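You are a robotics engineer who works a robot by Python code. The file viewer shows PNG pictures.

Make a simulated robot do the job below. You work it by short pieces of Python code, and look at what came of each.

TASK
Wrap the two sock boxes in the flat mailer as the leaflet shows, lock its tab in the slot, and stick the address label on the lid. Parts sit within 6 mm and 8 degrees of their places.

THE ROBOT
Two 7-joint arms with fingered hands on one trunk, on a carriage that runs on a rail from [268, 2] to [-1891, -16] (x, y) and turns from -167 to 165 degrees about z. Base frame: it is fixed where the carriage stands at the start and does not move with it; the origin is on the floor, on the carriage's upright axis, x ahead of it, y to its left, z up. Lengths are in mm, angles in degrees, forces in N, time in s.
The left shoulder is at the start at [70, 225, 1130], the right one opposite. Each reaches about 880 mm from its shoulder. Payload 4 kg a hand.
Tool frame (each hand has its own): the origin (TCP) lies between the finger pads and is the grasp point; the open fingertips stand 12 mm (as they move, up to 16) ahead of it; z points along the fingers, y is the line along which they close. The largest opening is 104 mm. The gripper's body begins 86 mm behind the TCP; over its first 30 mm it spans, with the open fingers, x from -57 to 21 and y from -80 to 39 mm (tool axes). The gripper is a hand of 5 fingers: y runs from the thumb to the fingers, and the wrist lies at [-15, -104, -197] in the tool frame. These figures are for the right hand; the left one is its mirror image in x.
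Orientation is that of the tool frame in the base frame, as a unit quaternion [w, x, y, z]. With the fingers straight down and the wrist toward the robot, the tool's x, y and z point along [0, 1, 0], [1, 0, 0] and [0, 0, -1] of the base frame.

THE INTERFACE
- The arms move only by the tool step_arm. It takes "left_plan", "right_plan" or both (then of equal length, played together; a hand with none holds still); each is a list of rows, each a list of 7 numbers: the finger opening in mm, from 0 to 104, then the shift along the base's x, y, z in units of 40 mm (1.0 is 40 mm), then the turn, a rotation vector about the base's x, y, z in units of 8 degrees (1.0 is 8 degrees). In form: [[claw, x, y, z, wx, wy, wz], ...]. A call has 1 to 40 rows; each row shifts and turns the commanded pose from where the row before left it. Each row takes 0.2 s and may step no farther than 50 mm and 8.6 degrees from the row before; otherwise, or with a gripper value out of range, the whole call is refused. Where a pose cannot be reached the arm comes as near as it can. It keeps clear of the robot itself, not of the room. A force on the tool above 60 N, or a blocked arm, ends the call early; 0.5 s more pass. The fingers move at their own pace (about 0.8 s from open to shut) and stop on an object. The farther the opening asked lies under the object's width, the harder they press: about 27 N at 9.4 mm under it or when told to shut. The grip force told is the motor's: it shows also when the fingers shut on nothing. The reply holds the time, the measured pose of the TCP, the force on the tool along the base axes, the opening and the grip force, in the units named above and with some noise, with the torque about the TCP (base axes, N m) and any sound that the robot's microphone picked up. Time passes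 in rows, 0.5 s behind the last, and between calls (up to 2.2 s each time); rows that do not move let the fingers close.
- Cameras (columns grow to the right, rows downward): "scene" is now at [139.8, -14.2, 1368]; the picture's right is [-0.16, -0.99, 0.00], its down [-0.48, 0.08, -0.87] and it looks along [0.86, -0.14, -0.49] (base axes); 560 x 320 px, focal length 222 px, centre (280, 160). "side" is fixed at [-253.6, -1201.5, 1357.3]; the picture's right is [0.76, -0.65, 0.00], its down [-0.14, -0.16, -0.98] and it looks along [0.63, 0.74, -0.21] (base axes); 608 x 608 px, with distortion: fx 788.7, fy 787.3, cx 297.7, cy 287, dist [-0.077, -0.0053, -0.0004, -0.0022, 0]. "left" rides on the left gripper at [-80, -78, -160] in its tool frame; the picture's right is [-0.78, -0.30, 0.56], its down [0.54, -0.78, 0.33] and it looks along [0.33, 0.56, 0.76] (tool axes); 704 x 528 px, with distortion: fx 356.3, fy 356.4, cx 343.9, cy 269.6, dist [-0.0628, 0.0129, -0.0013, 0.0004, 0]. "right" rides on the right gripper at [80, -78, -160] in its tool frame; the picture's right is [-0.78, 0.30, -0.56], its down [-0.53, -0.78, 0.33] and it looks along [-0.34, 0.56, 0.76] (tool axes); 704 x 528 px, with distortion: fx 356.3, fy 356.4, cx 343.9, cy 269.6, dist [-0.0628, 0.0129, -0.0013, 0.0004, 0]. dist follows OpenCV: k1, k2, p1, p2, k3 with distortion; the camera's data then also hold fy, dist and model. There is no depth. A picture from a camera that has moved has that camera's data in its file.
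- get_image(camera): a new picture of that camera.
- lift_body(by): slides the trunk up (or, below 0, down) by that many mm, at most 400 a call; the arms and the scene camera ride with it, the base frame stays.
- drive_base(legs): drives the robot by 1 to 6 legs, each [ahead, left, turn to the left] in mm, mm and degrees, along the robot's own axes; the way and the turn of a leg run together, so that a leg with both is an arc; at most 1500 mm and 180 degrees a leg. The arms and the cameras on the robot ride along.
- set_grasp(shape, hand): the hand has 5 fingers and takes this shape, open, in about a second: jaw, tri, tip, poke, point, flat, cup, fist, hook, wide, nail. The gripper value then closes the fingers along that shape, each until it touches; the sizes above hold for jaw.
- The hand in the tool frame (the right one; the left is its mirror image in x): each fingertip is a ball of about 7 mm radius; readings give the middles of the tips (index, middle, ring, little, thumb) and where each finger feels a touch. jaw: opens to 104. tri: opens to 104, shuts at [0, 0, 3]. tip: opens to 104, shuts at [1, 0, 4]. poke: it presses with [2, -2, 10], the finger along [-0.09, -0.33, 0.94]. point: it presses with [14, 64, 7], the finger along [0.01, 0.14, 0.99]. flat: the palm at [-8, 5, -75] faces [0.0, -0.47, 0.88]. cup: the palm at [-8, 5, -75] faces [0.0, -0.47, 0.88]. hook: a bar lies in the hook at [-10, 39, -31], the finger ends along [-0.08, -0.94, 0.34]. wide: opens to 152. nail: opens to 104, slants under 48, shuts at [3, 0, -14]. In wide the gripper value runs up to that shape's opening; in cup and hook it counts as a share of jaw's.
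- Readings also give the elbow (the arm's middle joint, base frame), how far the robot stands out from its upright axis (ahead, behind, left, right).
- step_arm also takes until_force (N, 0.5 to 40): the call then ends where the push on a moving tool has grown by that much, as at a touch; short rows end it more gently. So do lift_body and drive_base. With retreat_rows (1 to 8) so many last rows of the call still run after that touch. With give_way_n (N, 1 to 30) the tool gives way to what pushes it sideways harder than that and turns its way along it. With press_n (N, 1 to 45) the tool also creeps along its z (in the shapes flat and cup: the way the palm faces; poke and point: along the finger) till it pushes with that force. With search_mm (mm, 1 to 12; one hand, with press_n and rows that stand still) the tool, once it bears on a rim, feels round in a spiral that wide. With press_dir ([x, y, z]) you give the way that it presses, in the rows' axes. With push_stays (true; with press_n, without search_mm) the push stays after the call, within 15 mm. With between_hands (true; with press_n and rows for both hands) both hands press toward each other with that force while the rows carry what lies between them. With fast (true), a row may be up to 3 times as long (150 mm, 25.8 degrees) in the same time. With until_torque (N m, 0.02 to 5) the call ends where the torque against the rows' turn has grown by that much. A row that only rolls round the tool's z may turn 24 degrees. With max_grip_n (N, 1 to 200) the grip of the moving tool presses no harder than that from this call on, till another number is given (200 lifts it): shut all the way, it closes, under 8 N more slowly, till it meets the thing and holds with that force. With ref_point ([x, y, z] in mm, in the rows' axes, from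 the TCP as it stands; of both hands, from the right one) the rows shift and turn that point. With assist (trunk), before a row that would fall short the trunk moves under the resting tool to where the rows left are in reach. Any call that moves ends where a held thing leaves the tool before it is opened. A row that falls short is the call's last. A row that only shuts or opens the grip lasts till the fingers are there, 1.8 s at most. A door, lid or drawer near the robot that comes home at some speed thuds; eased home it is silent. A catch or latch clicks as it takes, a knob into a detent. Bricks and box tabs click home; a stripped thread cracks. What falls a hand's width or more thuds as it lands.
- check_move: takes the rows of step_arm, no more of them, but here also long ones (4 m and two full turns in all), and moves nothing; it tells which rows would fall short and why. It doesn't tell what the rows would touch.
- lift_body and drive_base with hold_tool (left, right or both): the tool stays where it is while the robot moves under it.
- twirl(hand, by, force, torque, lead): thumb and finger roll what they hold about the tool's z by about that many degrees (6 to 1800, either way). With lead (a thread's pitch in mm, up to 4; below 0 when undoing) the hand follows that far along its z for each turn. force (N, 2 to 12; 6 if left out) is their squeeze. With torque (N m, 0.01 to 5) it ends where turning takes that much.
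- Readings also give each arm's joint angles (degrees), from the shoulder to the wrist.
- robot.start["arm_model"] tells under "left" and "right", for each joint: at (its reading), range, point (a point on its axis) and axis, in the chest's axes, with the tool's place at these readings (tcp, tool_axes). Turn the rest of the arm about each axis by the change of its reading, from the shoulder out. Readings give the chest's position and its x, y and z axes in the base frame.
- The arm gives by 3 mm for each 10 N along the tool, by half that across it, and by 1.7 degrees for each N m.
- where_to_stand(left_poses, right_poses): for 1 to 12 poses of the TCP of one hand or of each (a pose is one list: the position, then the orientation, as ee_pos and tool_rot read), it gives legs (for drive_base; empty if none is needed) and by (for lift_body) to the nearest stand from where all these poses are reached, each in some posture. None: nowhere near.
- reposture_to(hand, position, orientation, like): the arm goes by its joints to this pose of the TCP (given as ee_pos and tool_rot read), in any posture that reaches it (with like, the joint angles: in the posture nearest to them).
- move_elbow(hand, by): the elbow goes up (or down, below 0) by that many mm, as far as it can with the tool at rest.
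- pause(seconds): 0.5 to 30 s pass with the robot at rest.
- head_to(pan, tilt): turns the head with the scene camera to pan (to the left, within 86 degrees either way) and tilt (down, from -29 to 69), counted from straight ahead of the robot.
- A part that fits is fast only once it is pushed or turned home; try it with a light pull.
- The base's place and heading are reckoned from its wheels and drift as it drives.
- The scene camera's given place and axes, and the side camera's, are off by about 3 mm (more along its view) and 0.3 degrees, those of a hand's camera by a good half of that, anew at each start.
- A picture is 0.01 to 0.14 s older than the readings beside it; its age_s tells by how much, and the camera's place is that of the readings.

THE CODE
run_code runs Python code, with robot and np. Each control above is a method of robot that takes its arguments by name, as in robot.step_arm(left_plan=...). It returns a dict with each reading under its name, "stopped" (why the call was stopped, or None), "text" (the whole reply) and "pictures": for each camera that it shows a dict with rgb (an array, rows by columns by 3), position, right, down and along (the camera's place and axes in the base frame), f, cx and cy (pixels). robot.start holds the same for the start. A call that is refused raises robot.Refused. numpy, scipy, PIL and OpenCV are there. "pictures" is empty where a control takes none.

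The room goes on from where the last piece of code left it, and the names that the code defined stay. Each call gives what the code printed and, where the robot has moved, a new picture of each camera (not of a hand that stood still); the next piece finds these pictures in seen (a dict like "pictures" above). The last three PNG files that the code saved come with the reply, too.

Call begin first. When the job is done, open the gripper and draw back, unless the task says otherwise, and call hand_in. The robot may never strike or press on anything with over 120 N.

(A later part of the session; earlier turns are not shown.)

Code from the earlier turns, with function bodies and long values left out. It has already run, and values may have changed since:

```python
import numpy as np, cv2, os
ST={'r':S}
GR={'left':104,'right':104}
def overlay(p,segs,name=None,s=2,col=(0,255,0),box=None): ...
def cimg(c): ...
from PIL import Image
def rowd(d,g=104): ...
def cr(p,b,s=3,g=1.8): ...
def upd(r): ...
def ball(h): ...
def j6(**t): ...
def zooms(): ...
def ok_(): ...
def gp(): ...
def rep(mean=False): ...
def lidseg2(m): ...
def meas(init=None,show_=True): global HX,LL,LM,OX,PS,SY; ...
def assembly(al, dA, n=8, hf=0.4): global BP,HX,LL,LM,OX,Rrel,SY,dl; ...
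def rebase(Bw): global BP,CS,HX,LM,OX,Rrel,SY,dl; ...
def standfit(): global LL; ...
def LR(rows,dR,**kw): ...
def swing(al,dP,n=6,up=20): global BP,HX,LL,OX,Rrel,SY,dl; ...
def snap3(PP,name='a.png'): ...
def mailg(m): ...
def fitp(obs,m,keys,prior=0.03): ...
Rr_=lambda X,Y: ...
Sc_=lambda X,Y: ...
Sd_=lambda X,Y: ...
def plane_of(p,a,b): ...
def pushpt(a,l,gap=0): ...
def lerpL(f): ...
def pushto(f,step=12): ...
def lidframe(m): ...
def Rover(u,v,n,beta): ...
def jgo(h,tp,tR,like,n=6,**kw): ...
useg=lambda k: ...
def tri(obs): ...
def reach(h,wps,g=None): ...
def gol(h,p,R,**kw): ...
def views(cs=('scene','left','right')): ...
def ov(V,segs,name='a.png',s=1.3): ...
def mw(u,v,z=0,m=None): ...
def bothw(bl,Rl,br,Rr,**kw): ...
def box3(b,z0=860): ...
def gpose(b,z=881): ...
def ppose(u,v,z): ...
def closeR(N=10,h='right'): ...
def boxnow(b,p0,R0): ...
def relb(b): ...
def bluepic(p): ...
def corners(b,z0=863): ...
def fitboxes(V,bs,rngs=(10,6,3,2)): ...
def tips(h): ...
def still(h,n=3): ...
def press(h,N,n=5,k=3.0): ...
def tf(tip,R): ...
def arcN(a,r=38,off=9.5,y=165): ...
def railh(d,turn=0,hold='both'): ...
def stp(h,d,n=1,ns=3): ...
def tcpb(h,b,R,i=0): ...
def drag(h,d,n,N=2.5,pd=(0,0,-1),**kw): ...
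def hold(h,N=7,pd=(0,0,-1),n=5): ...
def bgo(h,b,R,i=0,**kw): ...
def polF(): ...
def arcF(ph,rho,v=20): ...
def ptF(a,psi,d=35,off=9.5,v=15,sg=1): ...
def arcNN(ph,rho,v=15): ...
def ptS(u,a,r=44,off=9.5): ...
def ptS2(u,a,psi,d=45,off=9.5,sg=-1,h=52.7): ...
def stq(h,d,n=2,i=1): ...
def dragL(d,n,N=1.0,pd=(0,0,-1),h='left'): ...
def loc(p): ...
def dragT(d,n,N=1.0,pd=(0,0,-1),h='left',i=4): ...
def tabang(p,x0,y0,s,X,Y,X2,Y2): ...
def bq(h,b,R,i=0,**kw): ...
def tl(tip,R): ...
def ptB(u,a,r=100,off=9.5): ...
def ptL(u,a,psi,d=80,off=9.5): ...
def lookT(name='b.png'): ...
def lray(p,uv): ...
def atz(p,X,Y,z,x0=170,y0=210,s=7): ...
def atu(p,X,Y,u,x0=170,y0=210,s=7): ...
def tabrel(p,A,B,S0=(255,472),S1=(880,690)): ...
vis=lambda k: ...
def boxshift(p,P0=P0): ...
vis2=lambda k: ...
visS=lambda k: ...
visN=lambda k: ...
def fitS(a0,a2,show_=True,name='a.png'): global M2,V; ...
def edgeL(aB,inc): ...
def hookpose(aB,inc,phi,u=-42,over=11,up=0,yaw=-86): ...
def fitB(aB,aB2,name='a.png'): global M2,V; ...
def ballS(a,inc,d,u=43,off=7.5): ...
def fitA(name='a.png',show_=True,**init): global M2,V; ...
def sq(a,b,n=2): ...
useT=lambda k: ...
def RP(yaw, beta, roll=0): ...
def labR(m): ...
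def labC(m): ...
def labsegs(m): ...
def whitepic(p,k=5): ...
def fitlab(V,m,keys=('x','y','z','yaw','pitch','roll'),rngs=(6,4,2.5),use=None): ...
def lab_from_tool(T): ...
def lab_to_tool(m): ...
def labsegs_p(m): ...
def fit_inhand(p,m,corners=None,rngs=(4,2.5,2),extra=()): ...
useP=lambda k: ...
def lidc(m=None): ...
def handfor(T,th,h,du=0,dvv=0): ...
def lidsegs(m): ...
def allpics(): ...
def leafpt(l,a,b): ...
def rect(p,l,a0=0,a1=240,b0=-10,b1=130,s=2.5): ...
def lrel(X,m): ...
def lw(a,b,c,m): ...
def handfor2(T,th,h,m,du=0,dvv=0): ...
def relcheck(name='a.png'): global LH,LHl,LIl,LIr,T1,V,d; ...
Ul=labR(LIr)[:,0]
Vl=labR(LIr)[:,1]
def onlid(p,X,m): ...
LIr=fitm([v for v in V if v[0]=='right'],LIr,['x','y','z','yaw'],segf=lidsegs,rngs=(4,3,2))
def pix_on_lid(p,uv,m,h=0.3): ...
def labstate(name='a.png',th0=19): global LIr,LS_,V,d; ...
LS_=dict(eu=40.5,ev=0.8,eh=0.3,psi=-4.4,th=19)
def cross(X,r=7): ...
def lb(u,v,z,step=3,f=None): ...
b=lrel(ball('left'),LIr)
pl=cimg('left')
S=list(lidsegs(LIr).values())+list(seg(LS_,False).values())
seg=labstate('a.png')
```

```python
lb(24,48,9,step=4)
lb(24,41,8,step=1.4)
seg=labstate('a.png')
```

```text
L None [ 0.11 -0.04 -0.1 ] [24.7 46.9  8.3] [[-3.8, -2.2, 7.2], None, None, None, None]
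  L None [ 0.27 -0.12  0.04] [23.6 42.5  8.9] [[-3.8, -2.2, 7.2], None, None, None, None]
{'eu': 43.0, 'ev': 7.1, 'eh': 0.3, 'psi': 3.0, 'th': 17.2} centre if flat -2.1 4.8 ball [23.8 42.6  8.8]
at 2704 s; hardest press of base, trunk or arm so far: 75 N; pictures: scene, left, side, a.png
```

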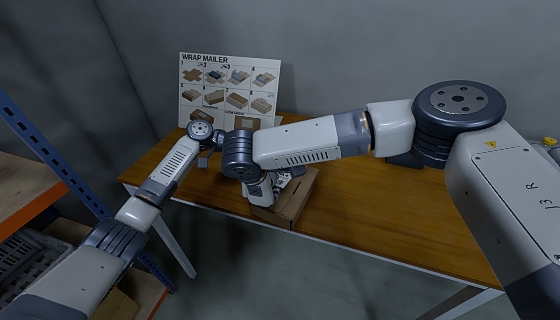

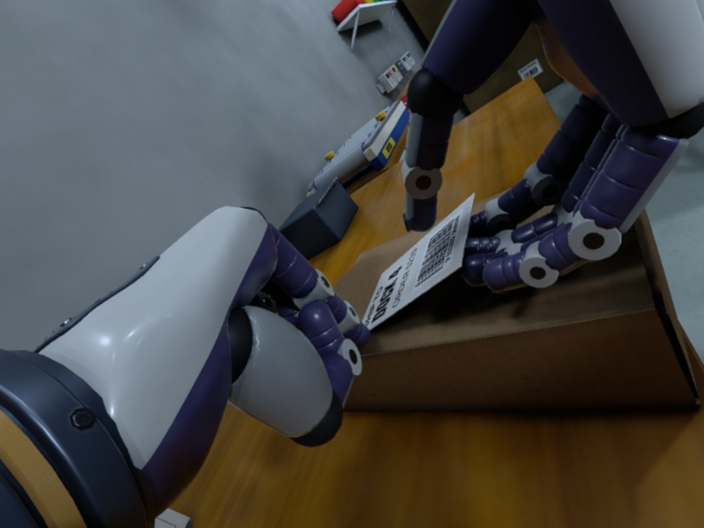

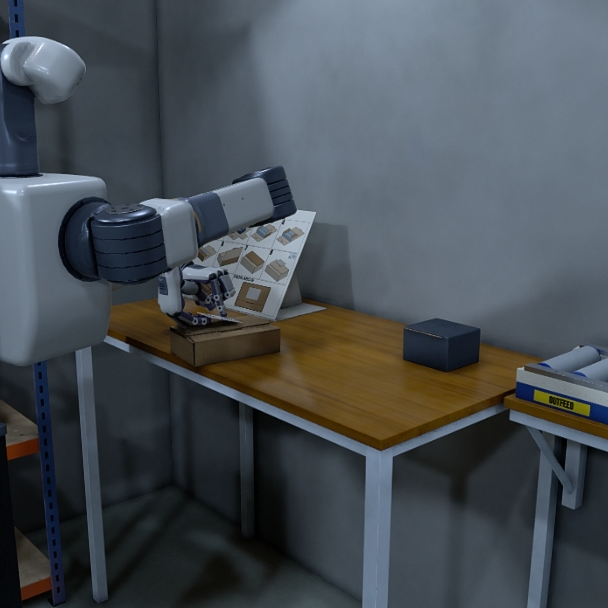

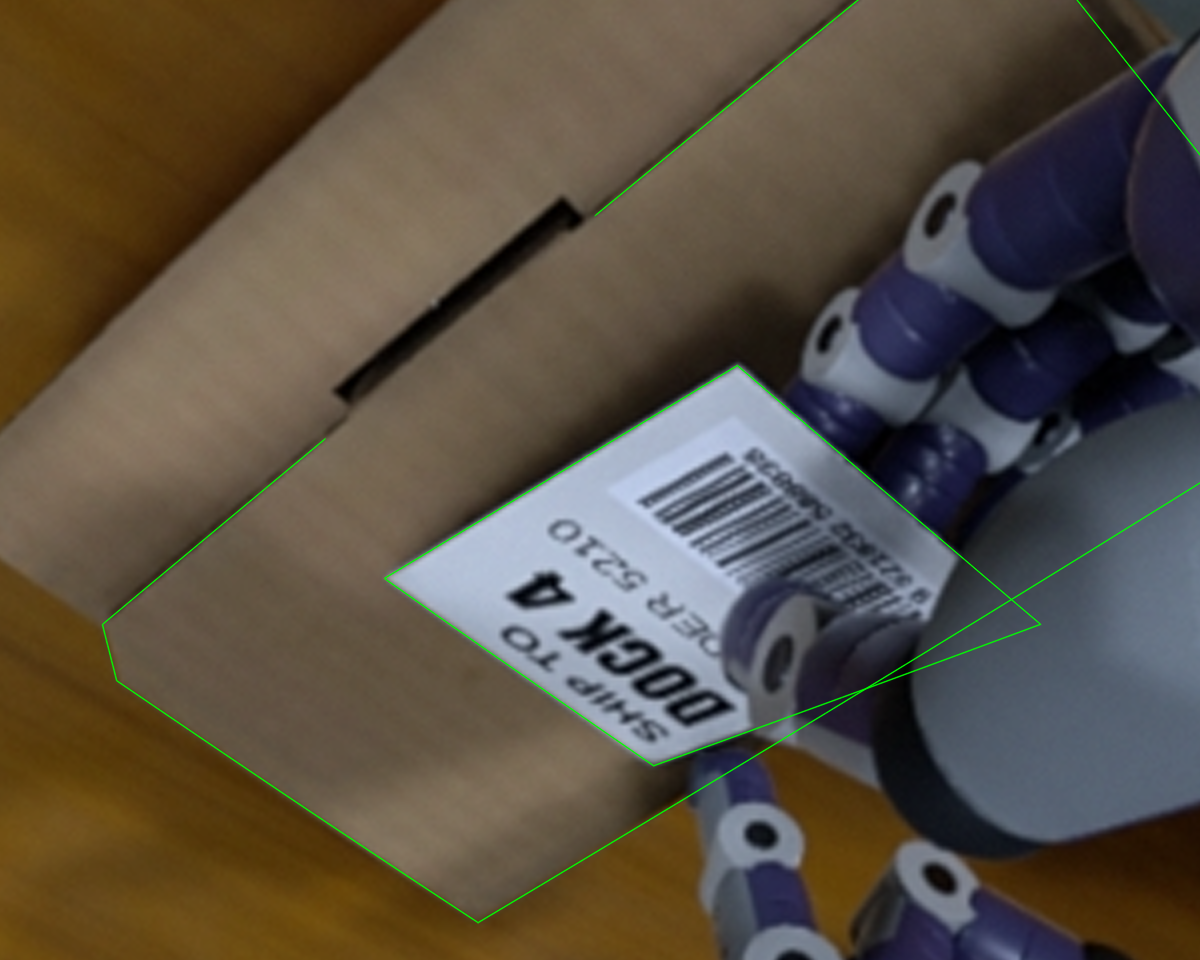

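```python
def cen():
    ps=np.radians(LS_['psi']); return np.array([LS_['eu']-45.2*np.cos(ps),LS_['ev']-45.2*np.sin(ps)])
for k in range(4):
    if cen()[1]<1.0: break
    stq('left',-Vl*min(2.2,cen()[1]+0.5),n=2,i=0)
    seg=labstate('a.png')
```

```text
[-0.16 -0.11 -0.05] [24.7 54.6 70.8] [[-3.8, -2.2, 7.2], None, None, None, None]
{'eu': 43.0, 'ev': 7.3, 'eh': 0.3, 'psi': 3.2, 'th': 17.1} centre if flat -2.2 4.8 ball [23.5 39.5  9.9]
   [ 0.24 -0.3  -0.07] [25.  53.9 69.9] [[-3.8, -2.2, 7.2], None, None, None, None]
{'eu': 45.7, 'ev': 7.8, 'eh': 0.3, 'psi': 3.1, 'th': 15.0} centre if flat 0.6 5.4 ball [23.7 38.8  9. ]
   [-0.19  0.02 -0.34] [25.8 51.9 69.4] [[-3.8, -2.2, 7.2], None, None, None, None]
{'eu': 46.0, 'ev': 5.1, 'eh': 0.3, 'psi': 8.3, 'th': 16.4} centre if flat 1.3 -1.4 ball [24.5 36.8  8.4]
at 2708 s; hardest press of base, trunk or arm so far: 75 N; pictures: scene, left, side, a.png
```

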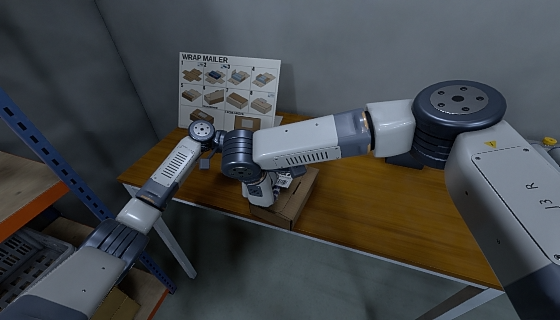

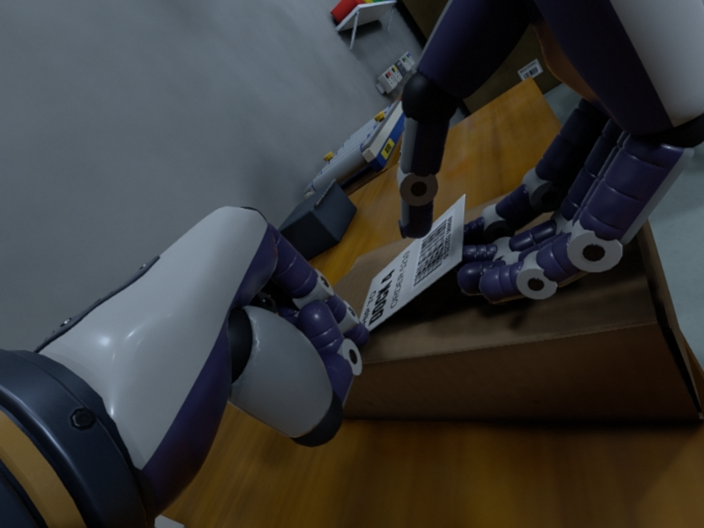

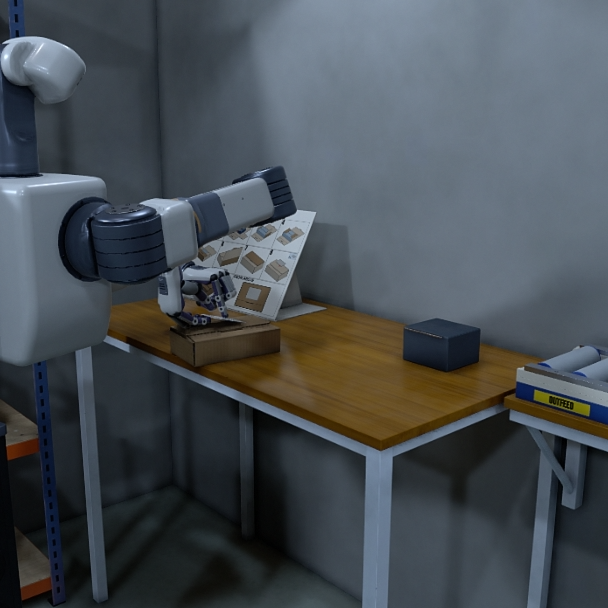

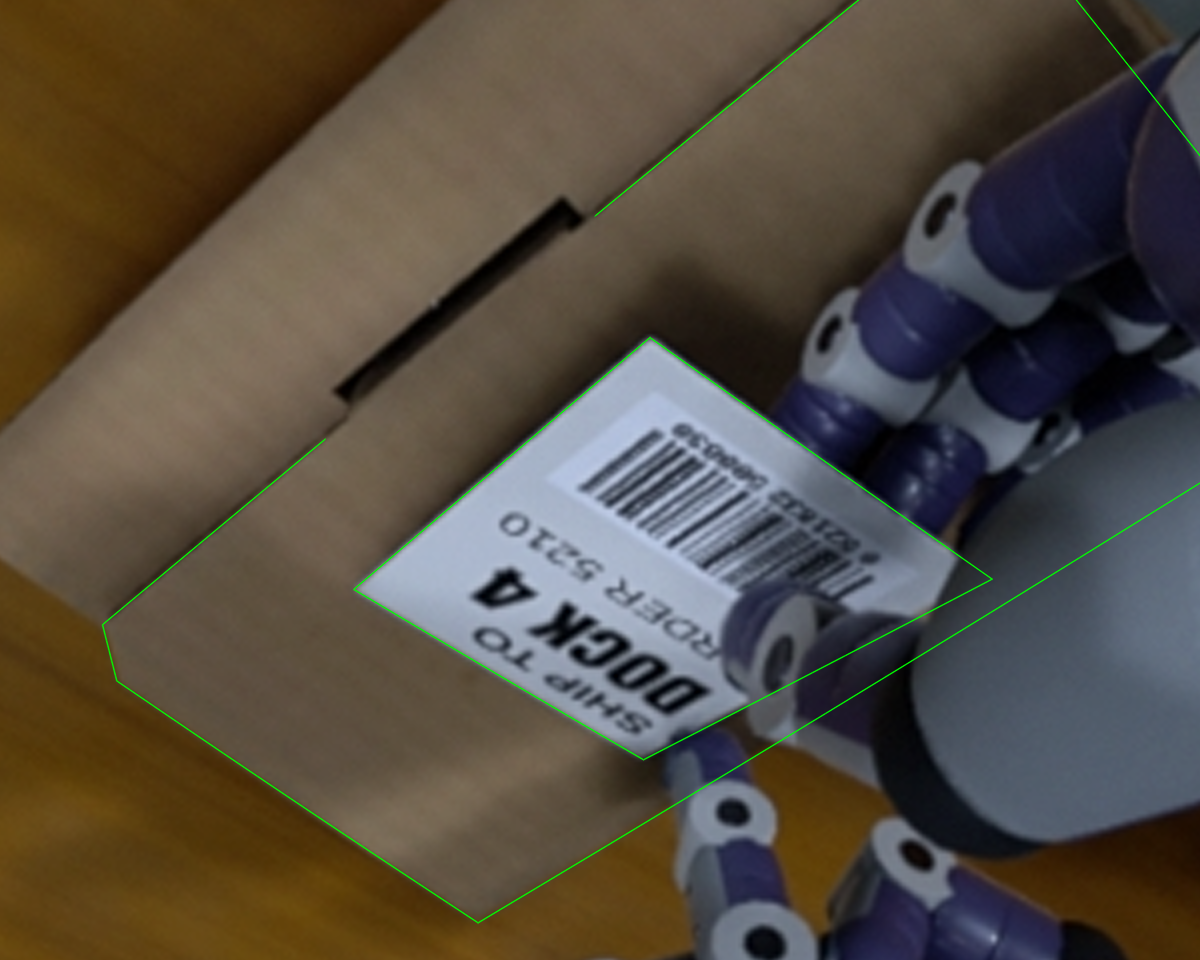

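```python
lb(22,45,9,step=2.5)
seg=labstate('a.png')
F=stq('right',Vl*5+Ul*1.5,n=5,i=0)
seg=labstate('a.png')
print([lrel(t,LIr) for t in tips('right')])
```

```text
L None [ 0.14  0.09 -0.32] [23.4 44.5  9.8] [[-3.8, -2.2, 7.2], None, None, None, None]
{'eu': 45.8, 'ev': 5.1, 'eh': 0.3, 'psi': 8.4, 'th': 16.5} centre if flat 1.1 -1.5 ball [23.4 44.5  9.8]
   [0.35 0.1  0.21] [-35.3  10.5  75.8] [[6.1, 7.0, 1.8], None, None, None, None]
{'eu': 47.1, 'ev': 5.5, 'eh': 0.3, 'psi': 6.4, 'th': 16.7} centre if flat 2.2 0.4 ball [23.5 43.2 10.6]
[array([-36.3,  -6.3,  14.6]), array([-39.4,  11. ,  14.5]), array([-46.5,  26.2,  14.9]), array([-59.7,  39.3,  20.4]), array([-24.5,   2.5,  38.2])]
at 2712 s; hardest press of base, trunk or arm so far: 75 N; pictures: scene, right, left, side, a.png
```

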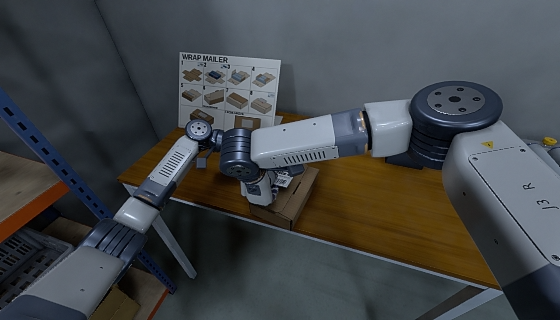

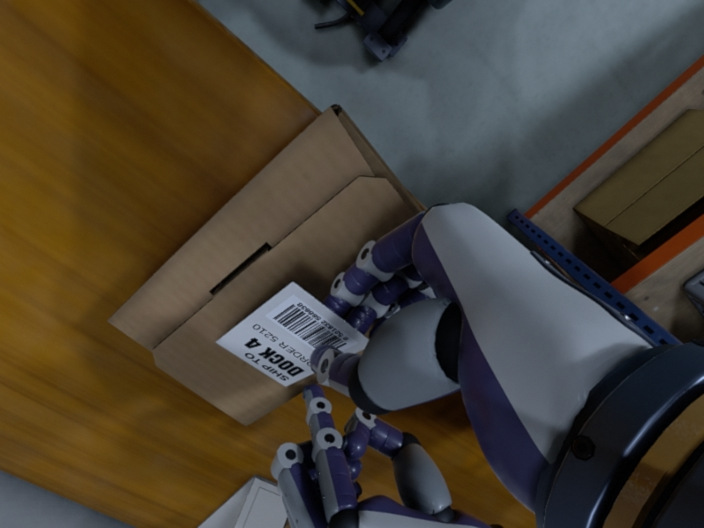

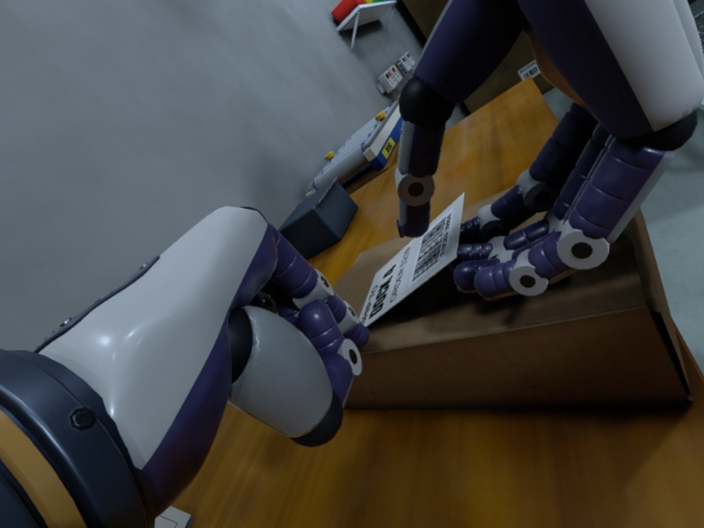

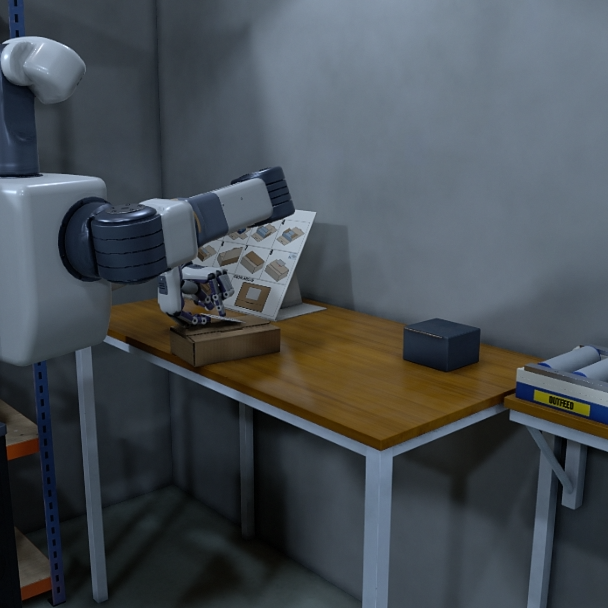

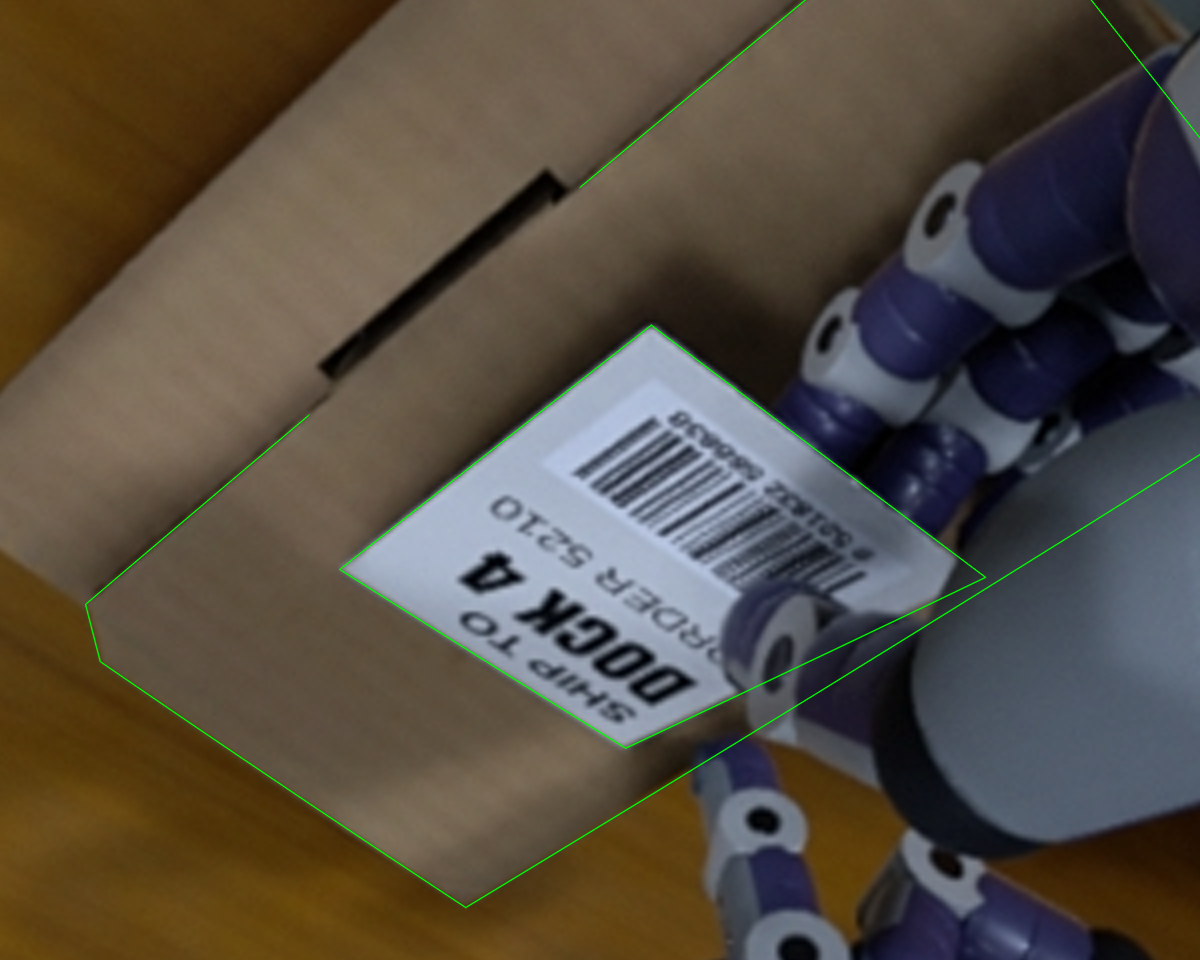

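```python
lb(22,43,6.5,step=1.5)
seg=labstate('a.png')
def bh(dl,dr,n=4):
    r=upd(robot.step_arm(left_plan=[rowd(np.array(dl)/n,GR['left'])]*n+[rowd((0,0,0),GR['left'])]*2,right_plan=[rowd(np.array(dr)/n,GR['right'])]*n+[rowd((0,0,0),GR['right'])]*2))
    print('  bh',r['stopped'],r['left_mean force'],r['right_mean force'],'idx',lrel(tips('right')[0],LIr))
bh(-Vl*3.0,Vl*2.5)
seg=labstate('a.png')
```

```text
L None [ 0.29 -0.09  0.08] [22.3 43.2  6.9] [[-3.8, -2.2, 7.2], None, None, None, None]
{'eu': 47.2, 'ev': 5.7, 'eh': 0.3, 'psi': 6.6, 'th': 16.7} centre if flat 2.3 0.5 ball [22.4 43.2  6.8]
  bh None [-0.05, 0.03, -0.11] [-0.04, 0.1, 0.44] idx [-35.4  -1.5  15.6]
{'eu': 47.3, 'ev': 6.0, 'eh': 0.3, 'psi': 4.6, 'th': 16.8} centre if flat 2.3 2.3 ball [22.4 40.2  8.7]
at 2715 s; hardest press of base, trunk or arm so far: 75 N; pictures: scene, right, left, side, a.png
```

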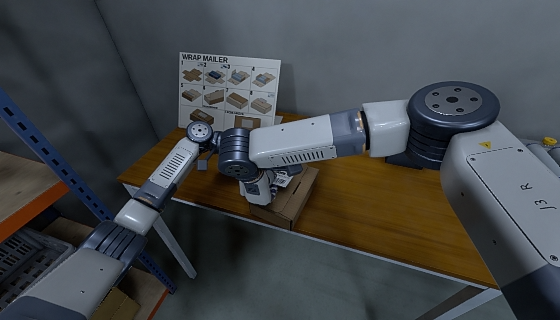

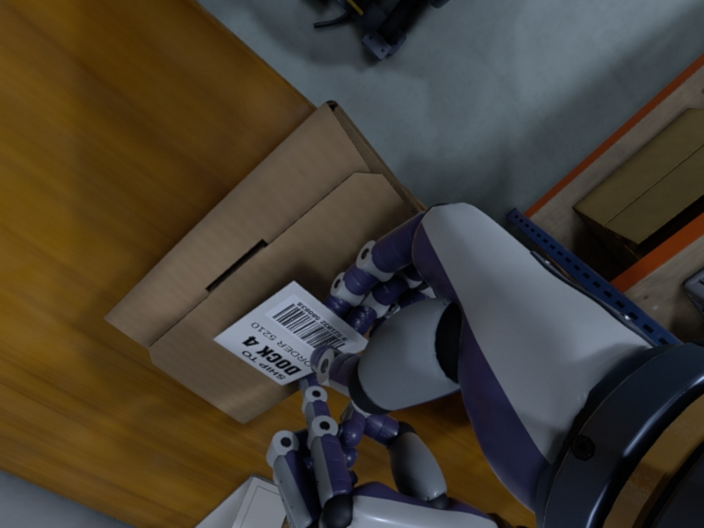

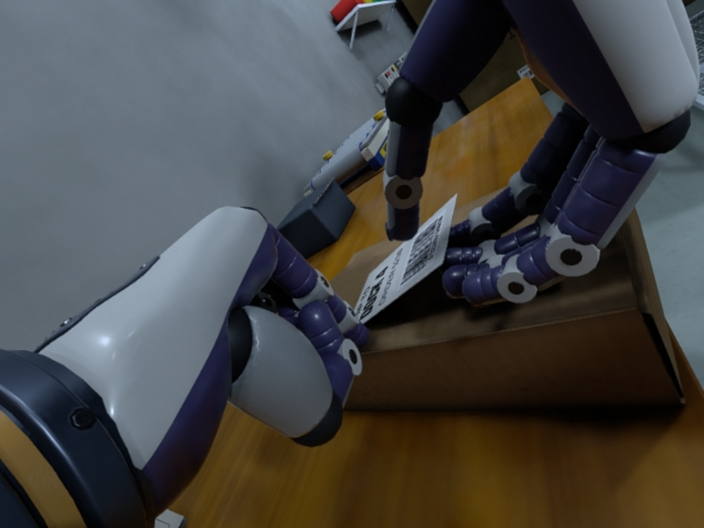

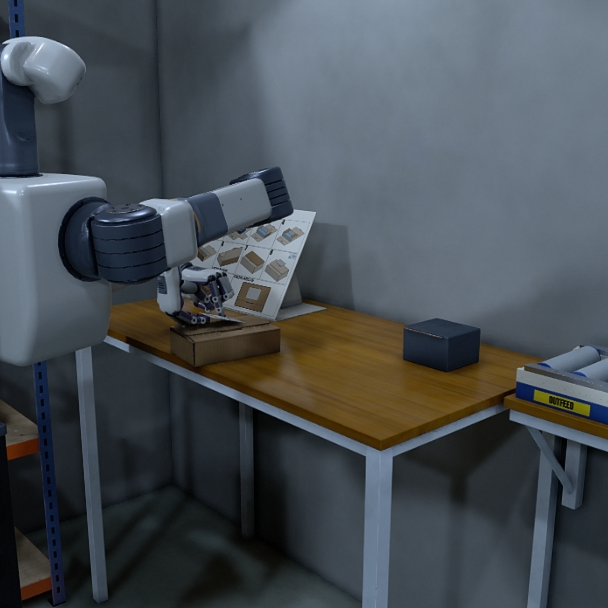

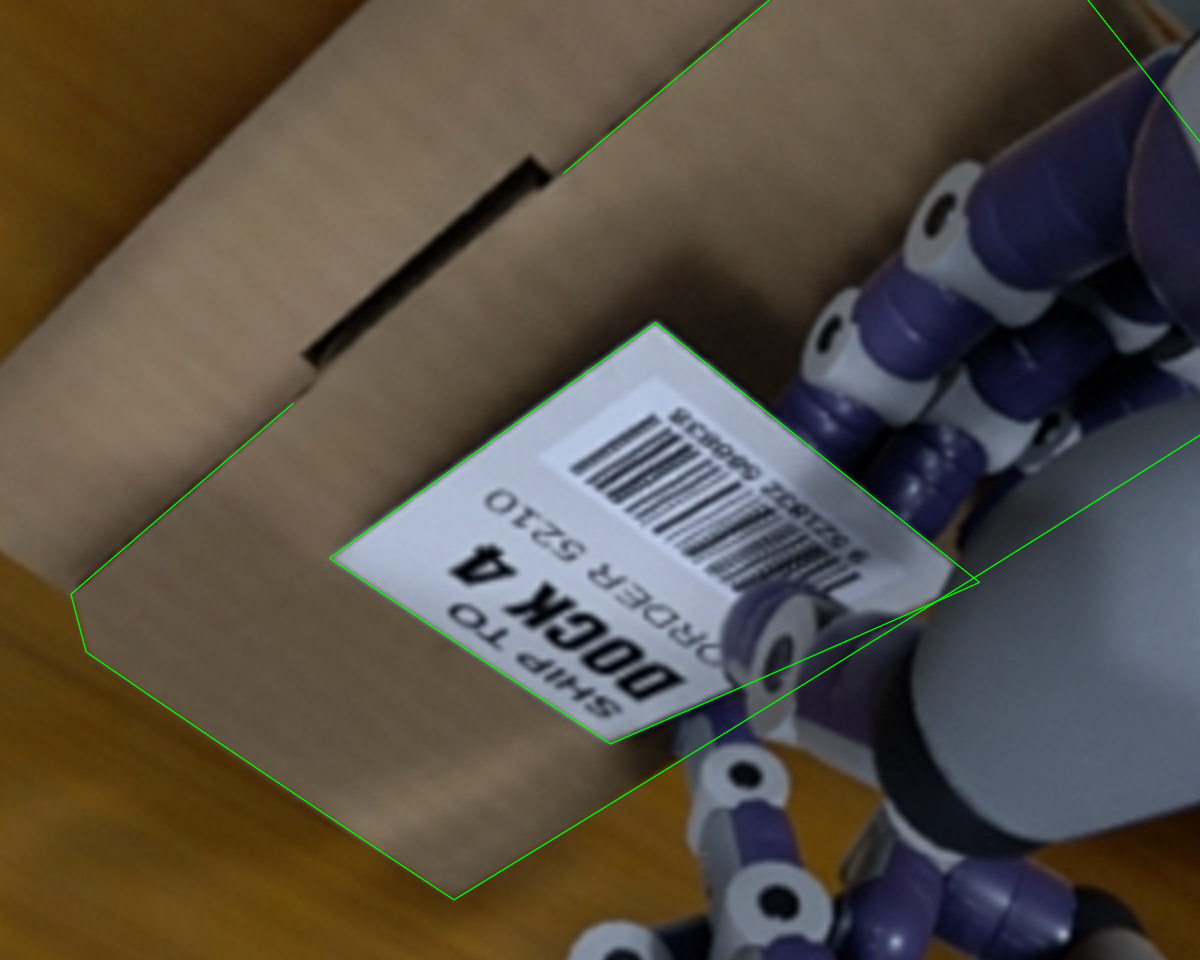

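```python
stq('left',np.array([0,0,-1.2]),n=2,i=0)
bh(-Vl*2.5,Vl*0.8)
seg=labstate('a.png')
```

```text
[0.25 0.01 0.89] [22.8 57.  65.3] [[-1.6, -1.9, 8.6], None, None, None, None]
  bh None [0.17, 0.48, 1.1] [-0.11, -0.42, -0.11] idx [-36.5  -0.1  17.1]
{'eu': 47.3, 'ev': 4.8, 'eh': 0.3, 'psi': 3.8, 'th': 16.8} centre if flat 2.2 1.8 ball [20.5 40.5  3.7]
at 2718 s; hardest press of base, trunk or arm so far: 75 N; pictures: scene, side, a.png
```

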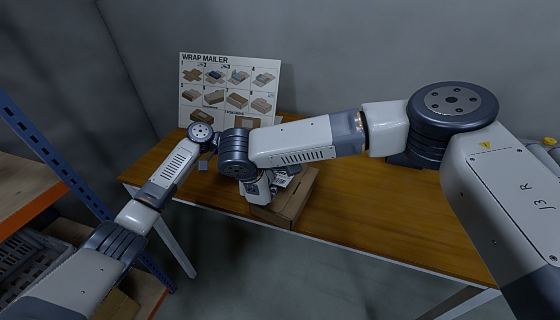

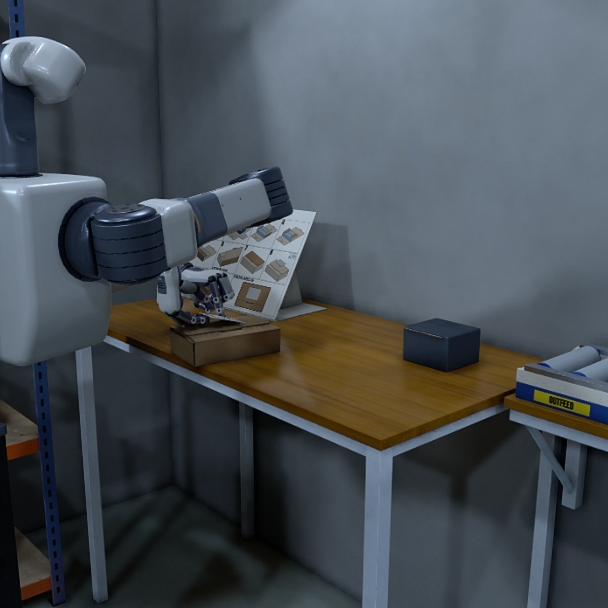

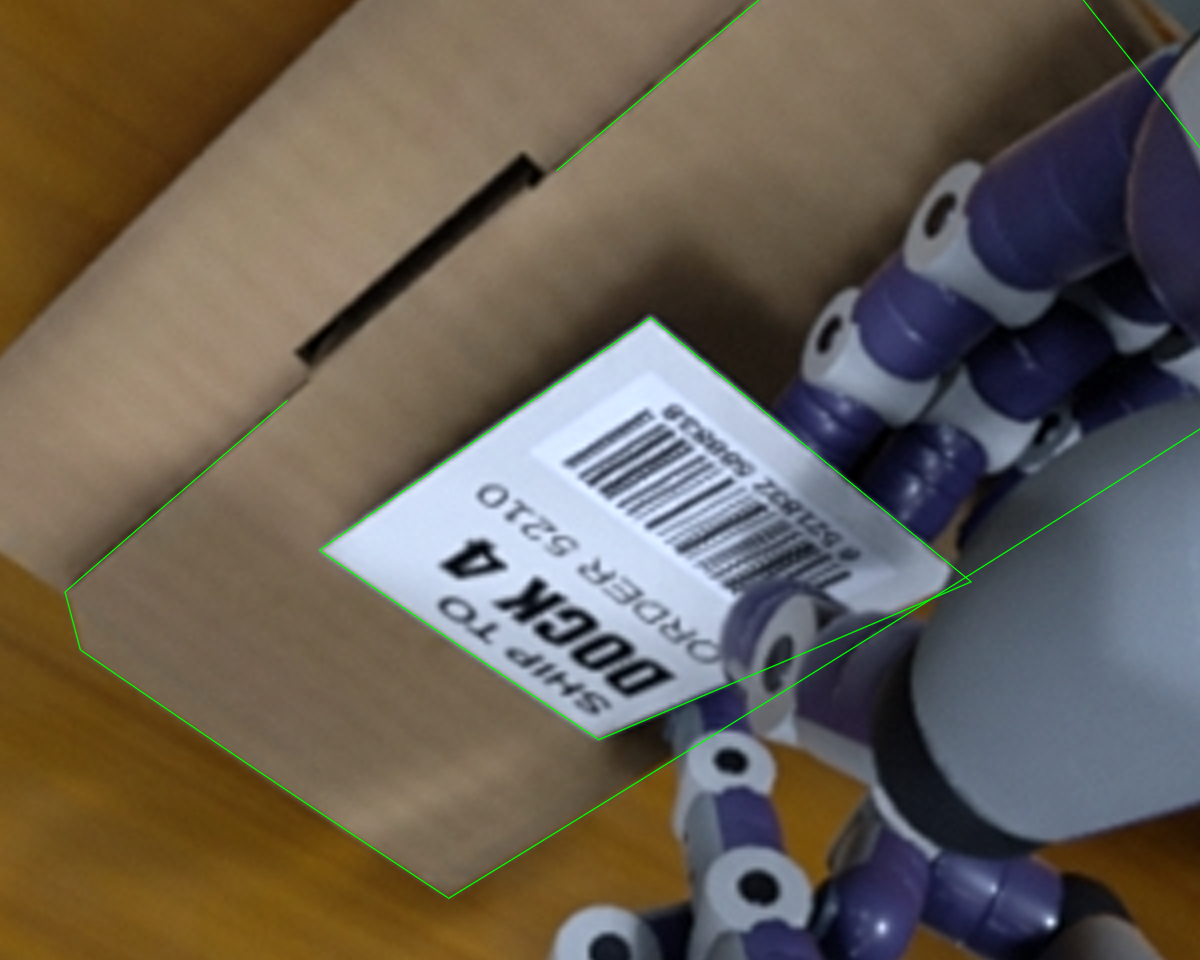

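```python
for k in range(3):
    bh(-Vl*1.6+np.array([0,0,0.5 if k==0 else 0]),Vl*0.0,n=3)
    seg=labstate('a.png')
    if cen()[1]<0.3 or LS_['ev']<1.2: break
```

```text
bh None [-0.22, 0.11, 0.95] [-0.11, 0.0, 0.25] idx [-36.9  -0.2  15.6]
{'eu': 47.8, 'ev': 3.9, 'eh': 0.3, 'psi': 4.5, 'th': 16.7} centre if flat 2.7 0.3 ball [19.5 39.2  3.1]
at 2719 s; hardest press of base, trunk or arm so far: 75 N; pictures: scene, side, a.png
```

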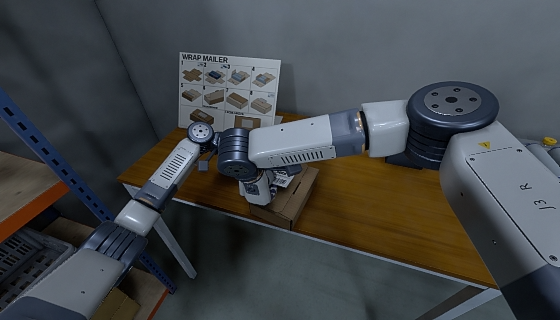

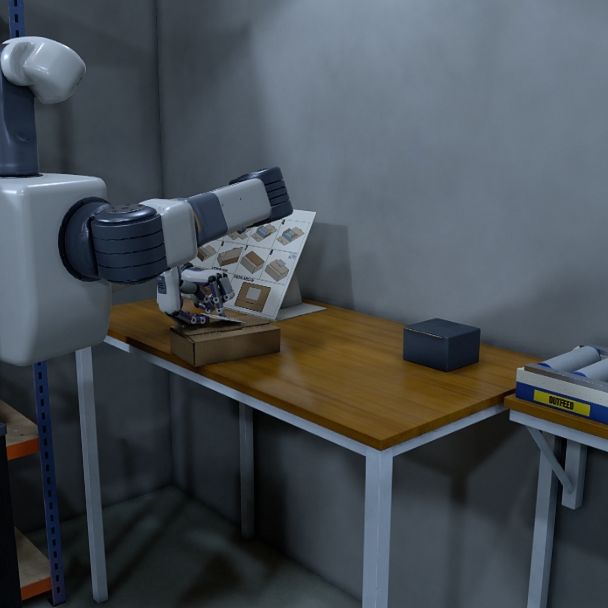

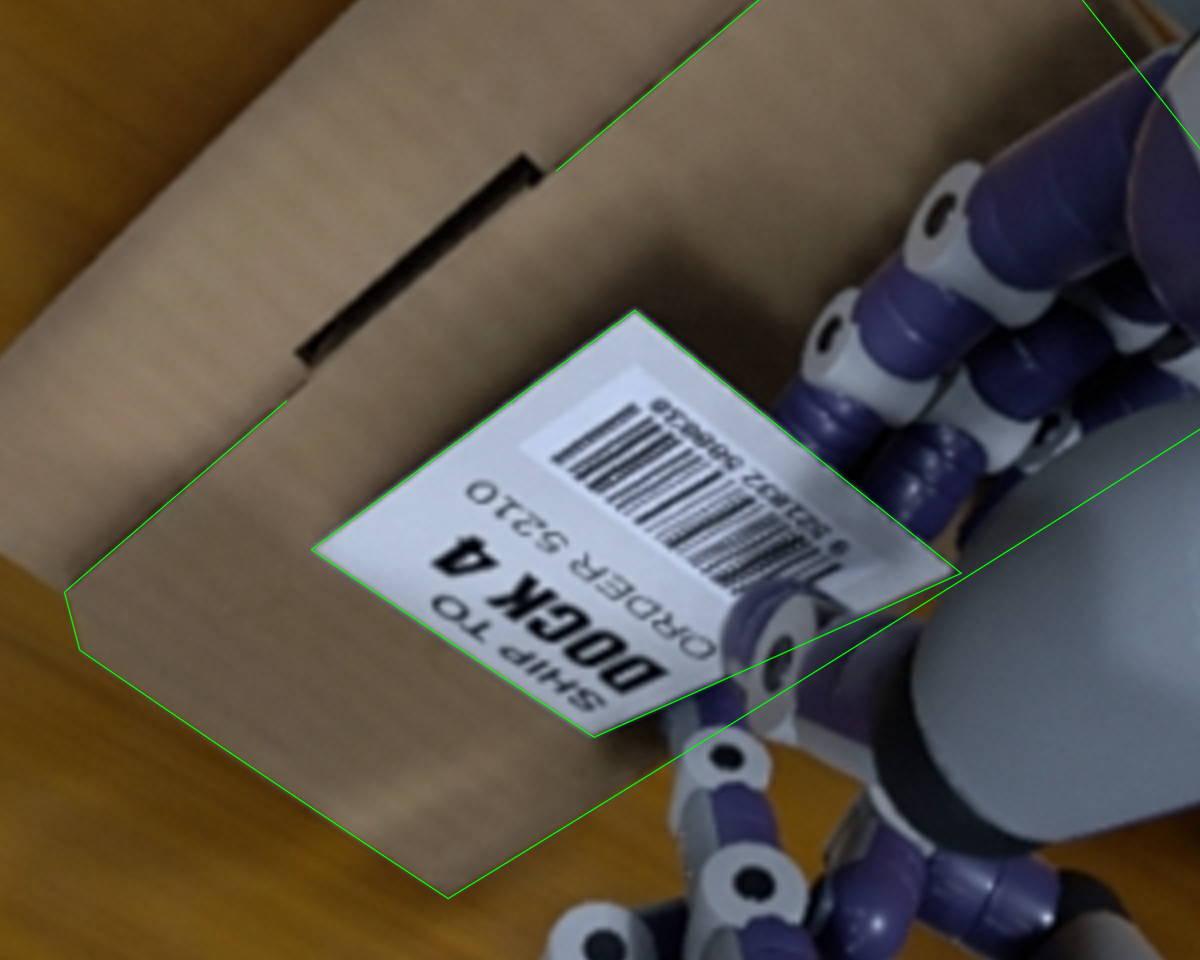

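```python
F=stq('right',Vl*3.5+Ul*0.5,n=5,i=0)
seg=labstate('a.png')
print([lrel(t,LIr) for t in tips('right')])
pl=cimg('left'); Image.fromarray(cr(pl,(300,160,620,400),4)).save('b.png')
```

```text
[0.09 0.19 0.32] [-35.8  19.3  77.3] [[6.1, 7.0, 1.8], None, None, None, None]
{'eu': 49.6, 'ev': 1.1, 'eh': 0.3, 'psi': 4.2, 'th': 16.6} centre if flat 4.6 -2.2 ball [19.2 39.3  4.2]
[array([-36.8,   3.7,  15.9]), array([-39.9,  21. ,  15.8]), array([-47.1,  36.2,  16.2]), array([-60.3,  49.2,  21.7]), array([-25. ,  12.5,  39.5])]
at 2721 s; hardest press of base, trunk or arm so far: 75 N; pictures: scene, right, side, a.png, b.png
```

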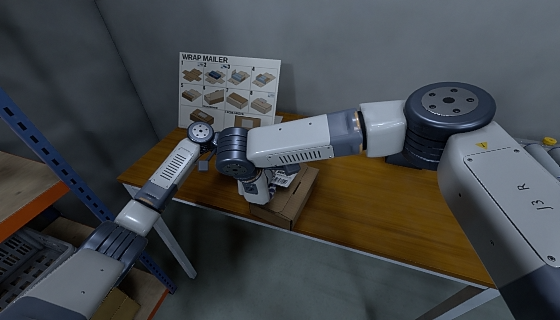

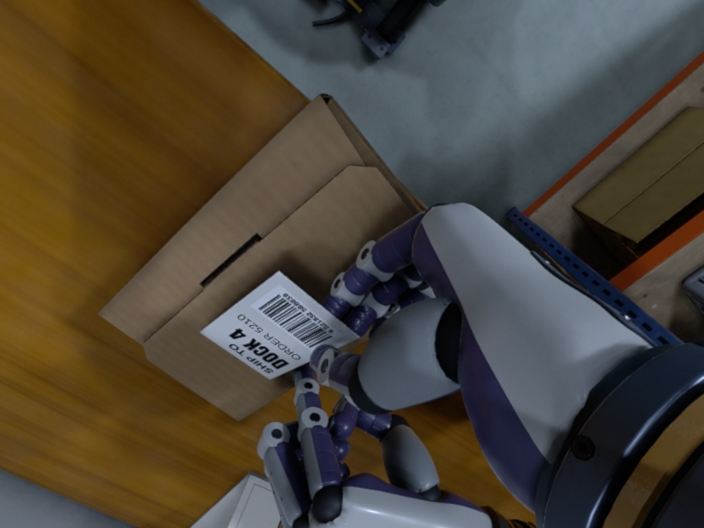

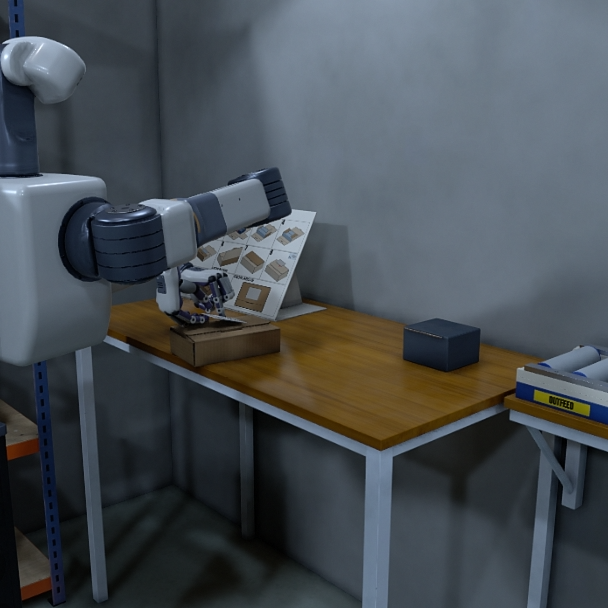

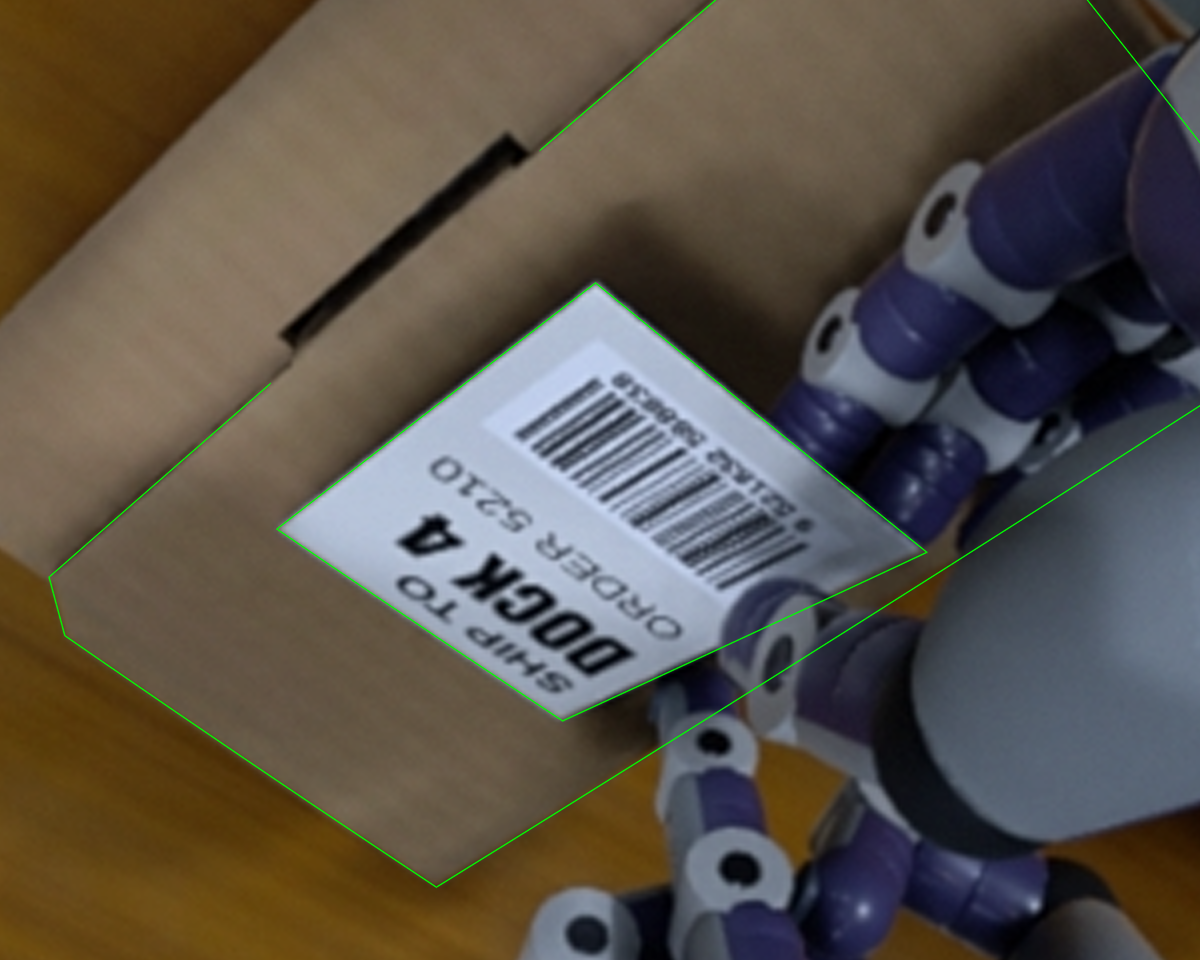

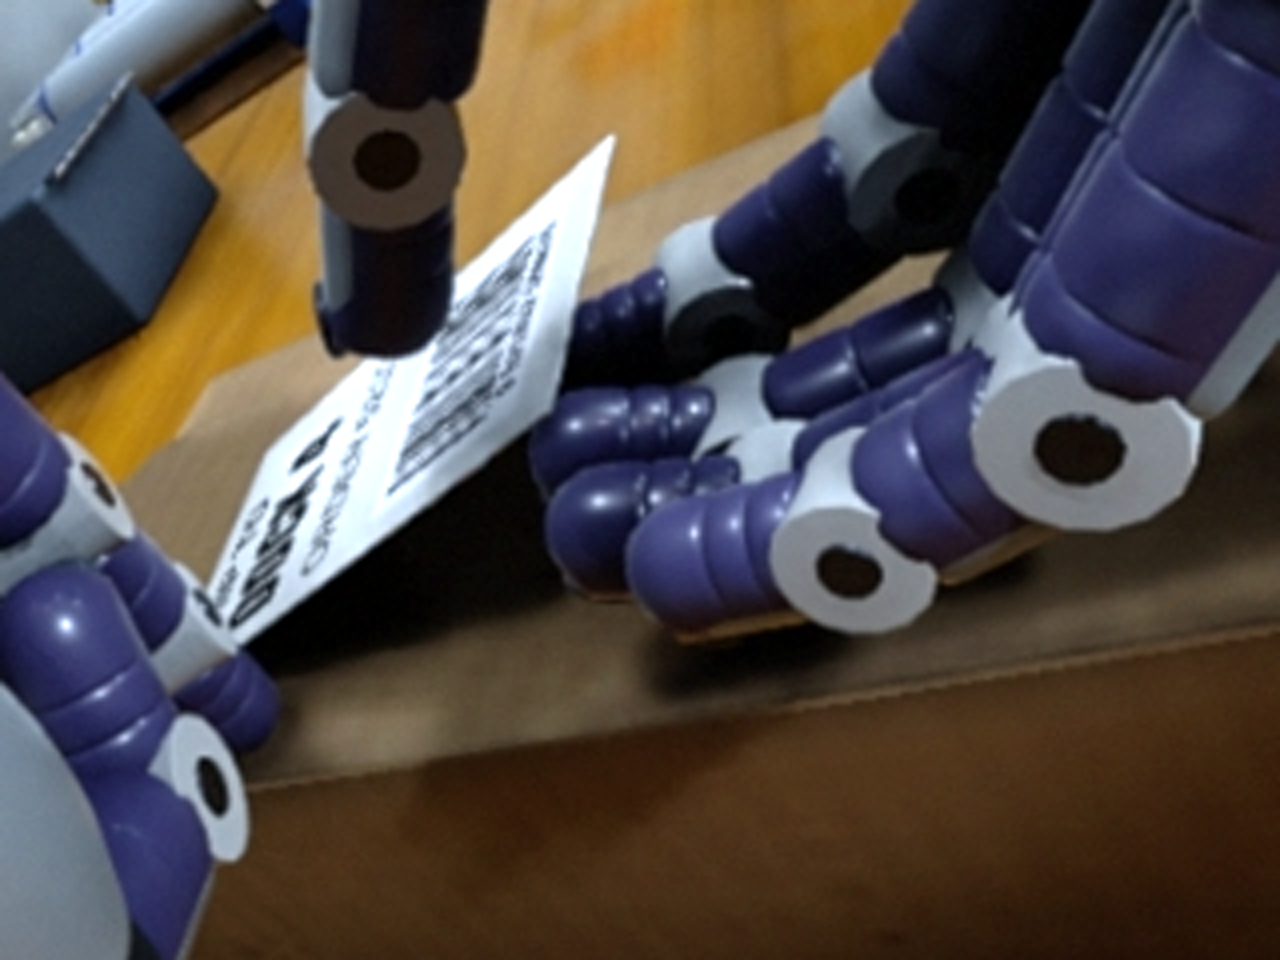

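```python
b0=ball('left')
pts=[lw(20,45,8,LIr),lw(26,44,19,LIr),lw(33,1,18.5,LIr)]
rows=[]; c=b0
for t,n in zip(pts,(2,2,4)):
    rows+=[rowd((t-c)/n,104)]*n; c=t
r=upd(robot.step_arm(left_plan=rows)); print(r['stopped'],r['left_wrist_force'],lrel(ball('left'),LIr))
seg=labstate('a.png')
r=upd(robot.step_arm(left_plan=[rowd((0,0,-1.1),104)]*10,until_force=0.9)); print(r['stopped'],r['left_wrist_force'],lrel(ball('left'),LIr))
seg=labstate('a.png')
print(still('left',3))
```

```text
None [0.3, -0.8, -0.4] [34.4 -0.3 18.8]
{'eu': 49.8, 'ev': 1.0, 'eh': 0.3, 'psi': 4.1, 'th': 16.7} centre if flat 4.7 -2.3 ball [34.6 -0.5 18.6]
stopped in row 10 (left hand): the force on the tool changed by as much as was asked; the commanded pose now lies on the row's line, as far along as the tool got [0.8, 0.0, 0.7] [36.7 -2.6 10.8]
{'eu': 49.9, 'ev': 0.8, 'eh': 0.3, 'psi': 4.0, 'th': 16.6} centre if flat 4.8 -2.3 ball [36.7 -2.5 10.7]
[ 0.13 -0.2   0.42]
at 2727 s; hardest press of base, trunk or arm so far: 75 N; pictures: scene, left, side, a.png
```

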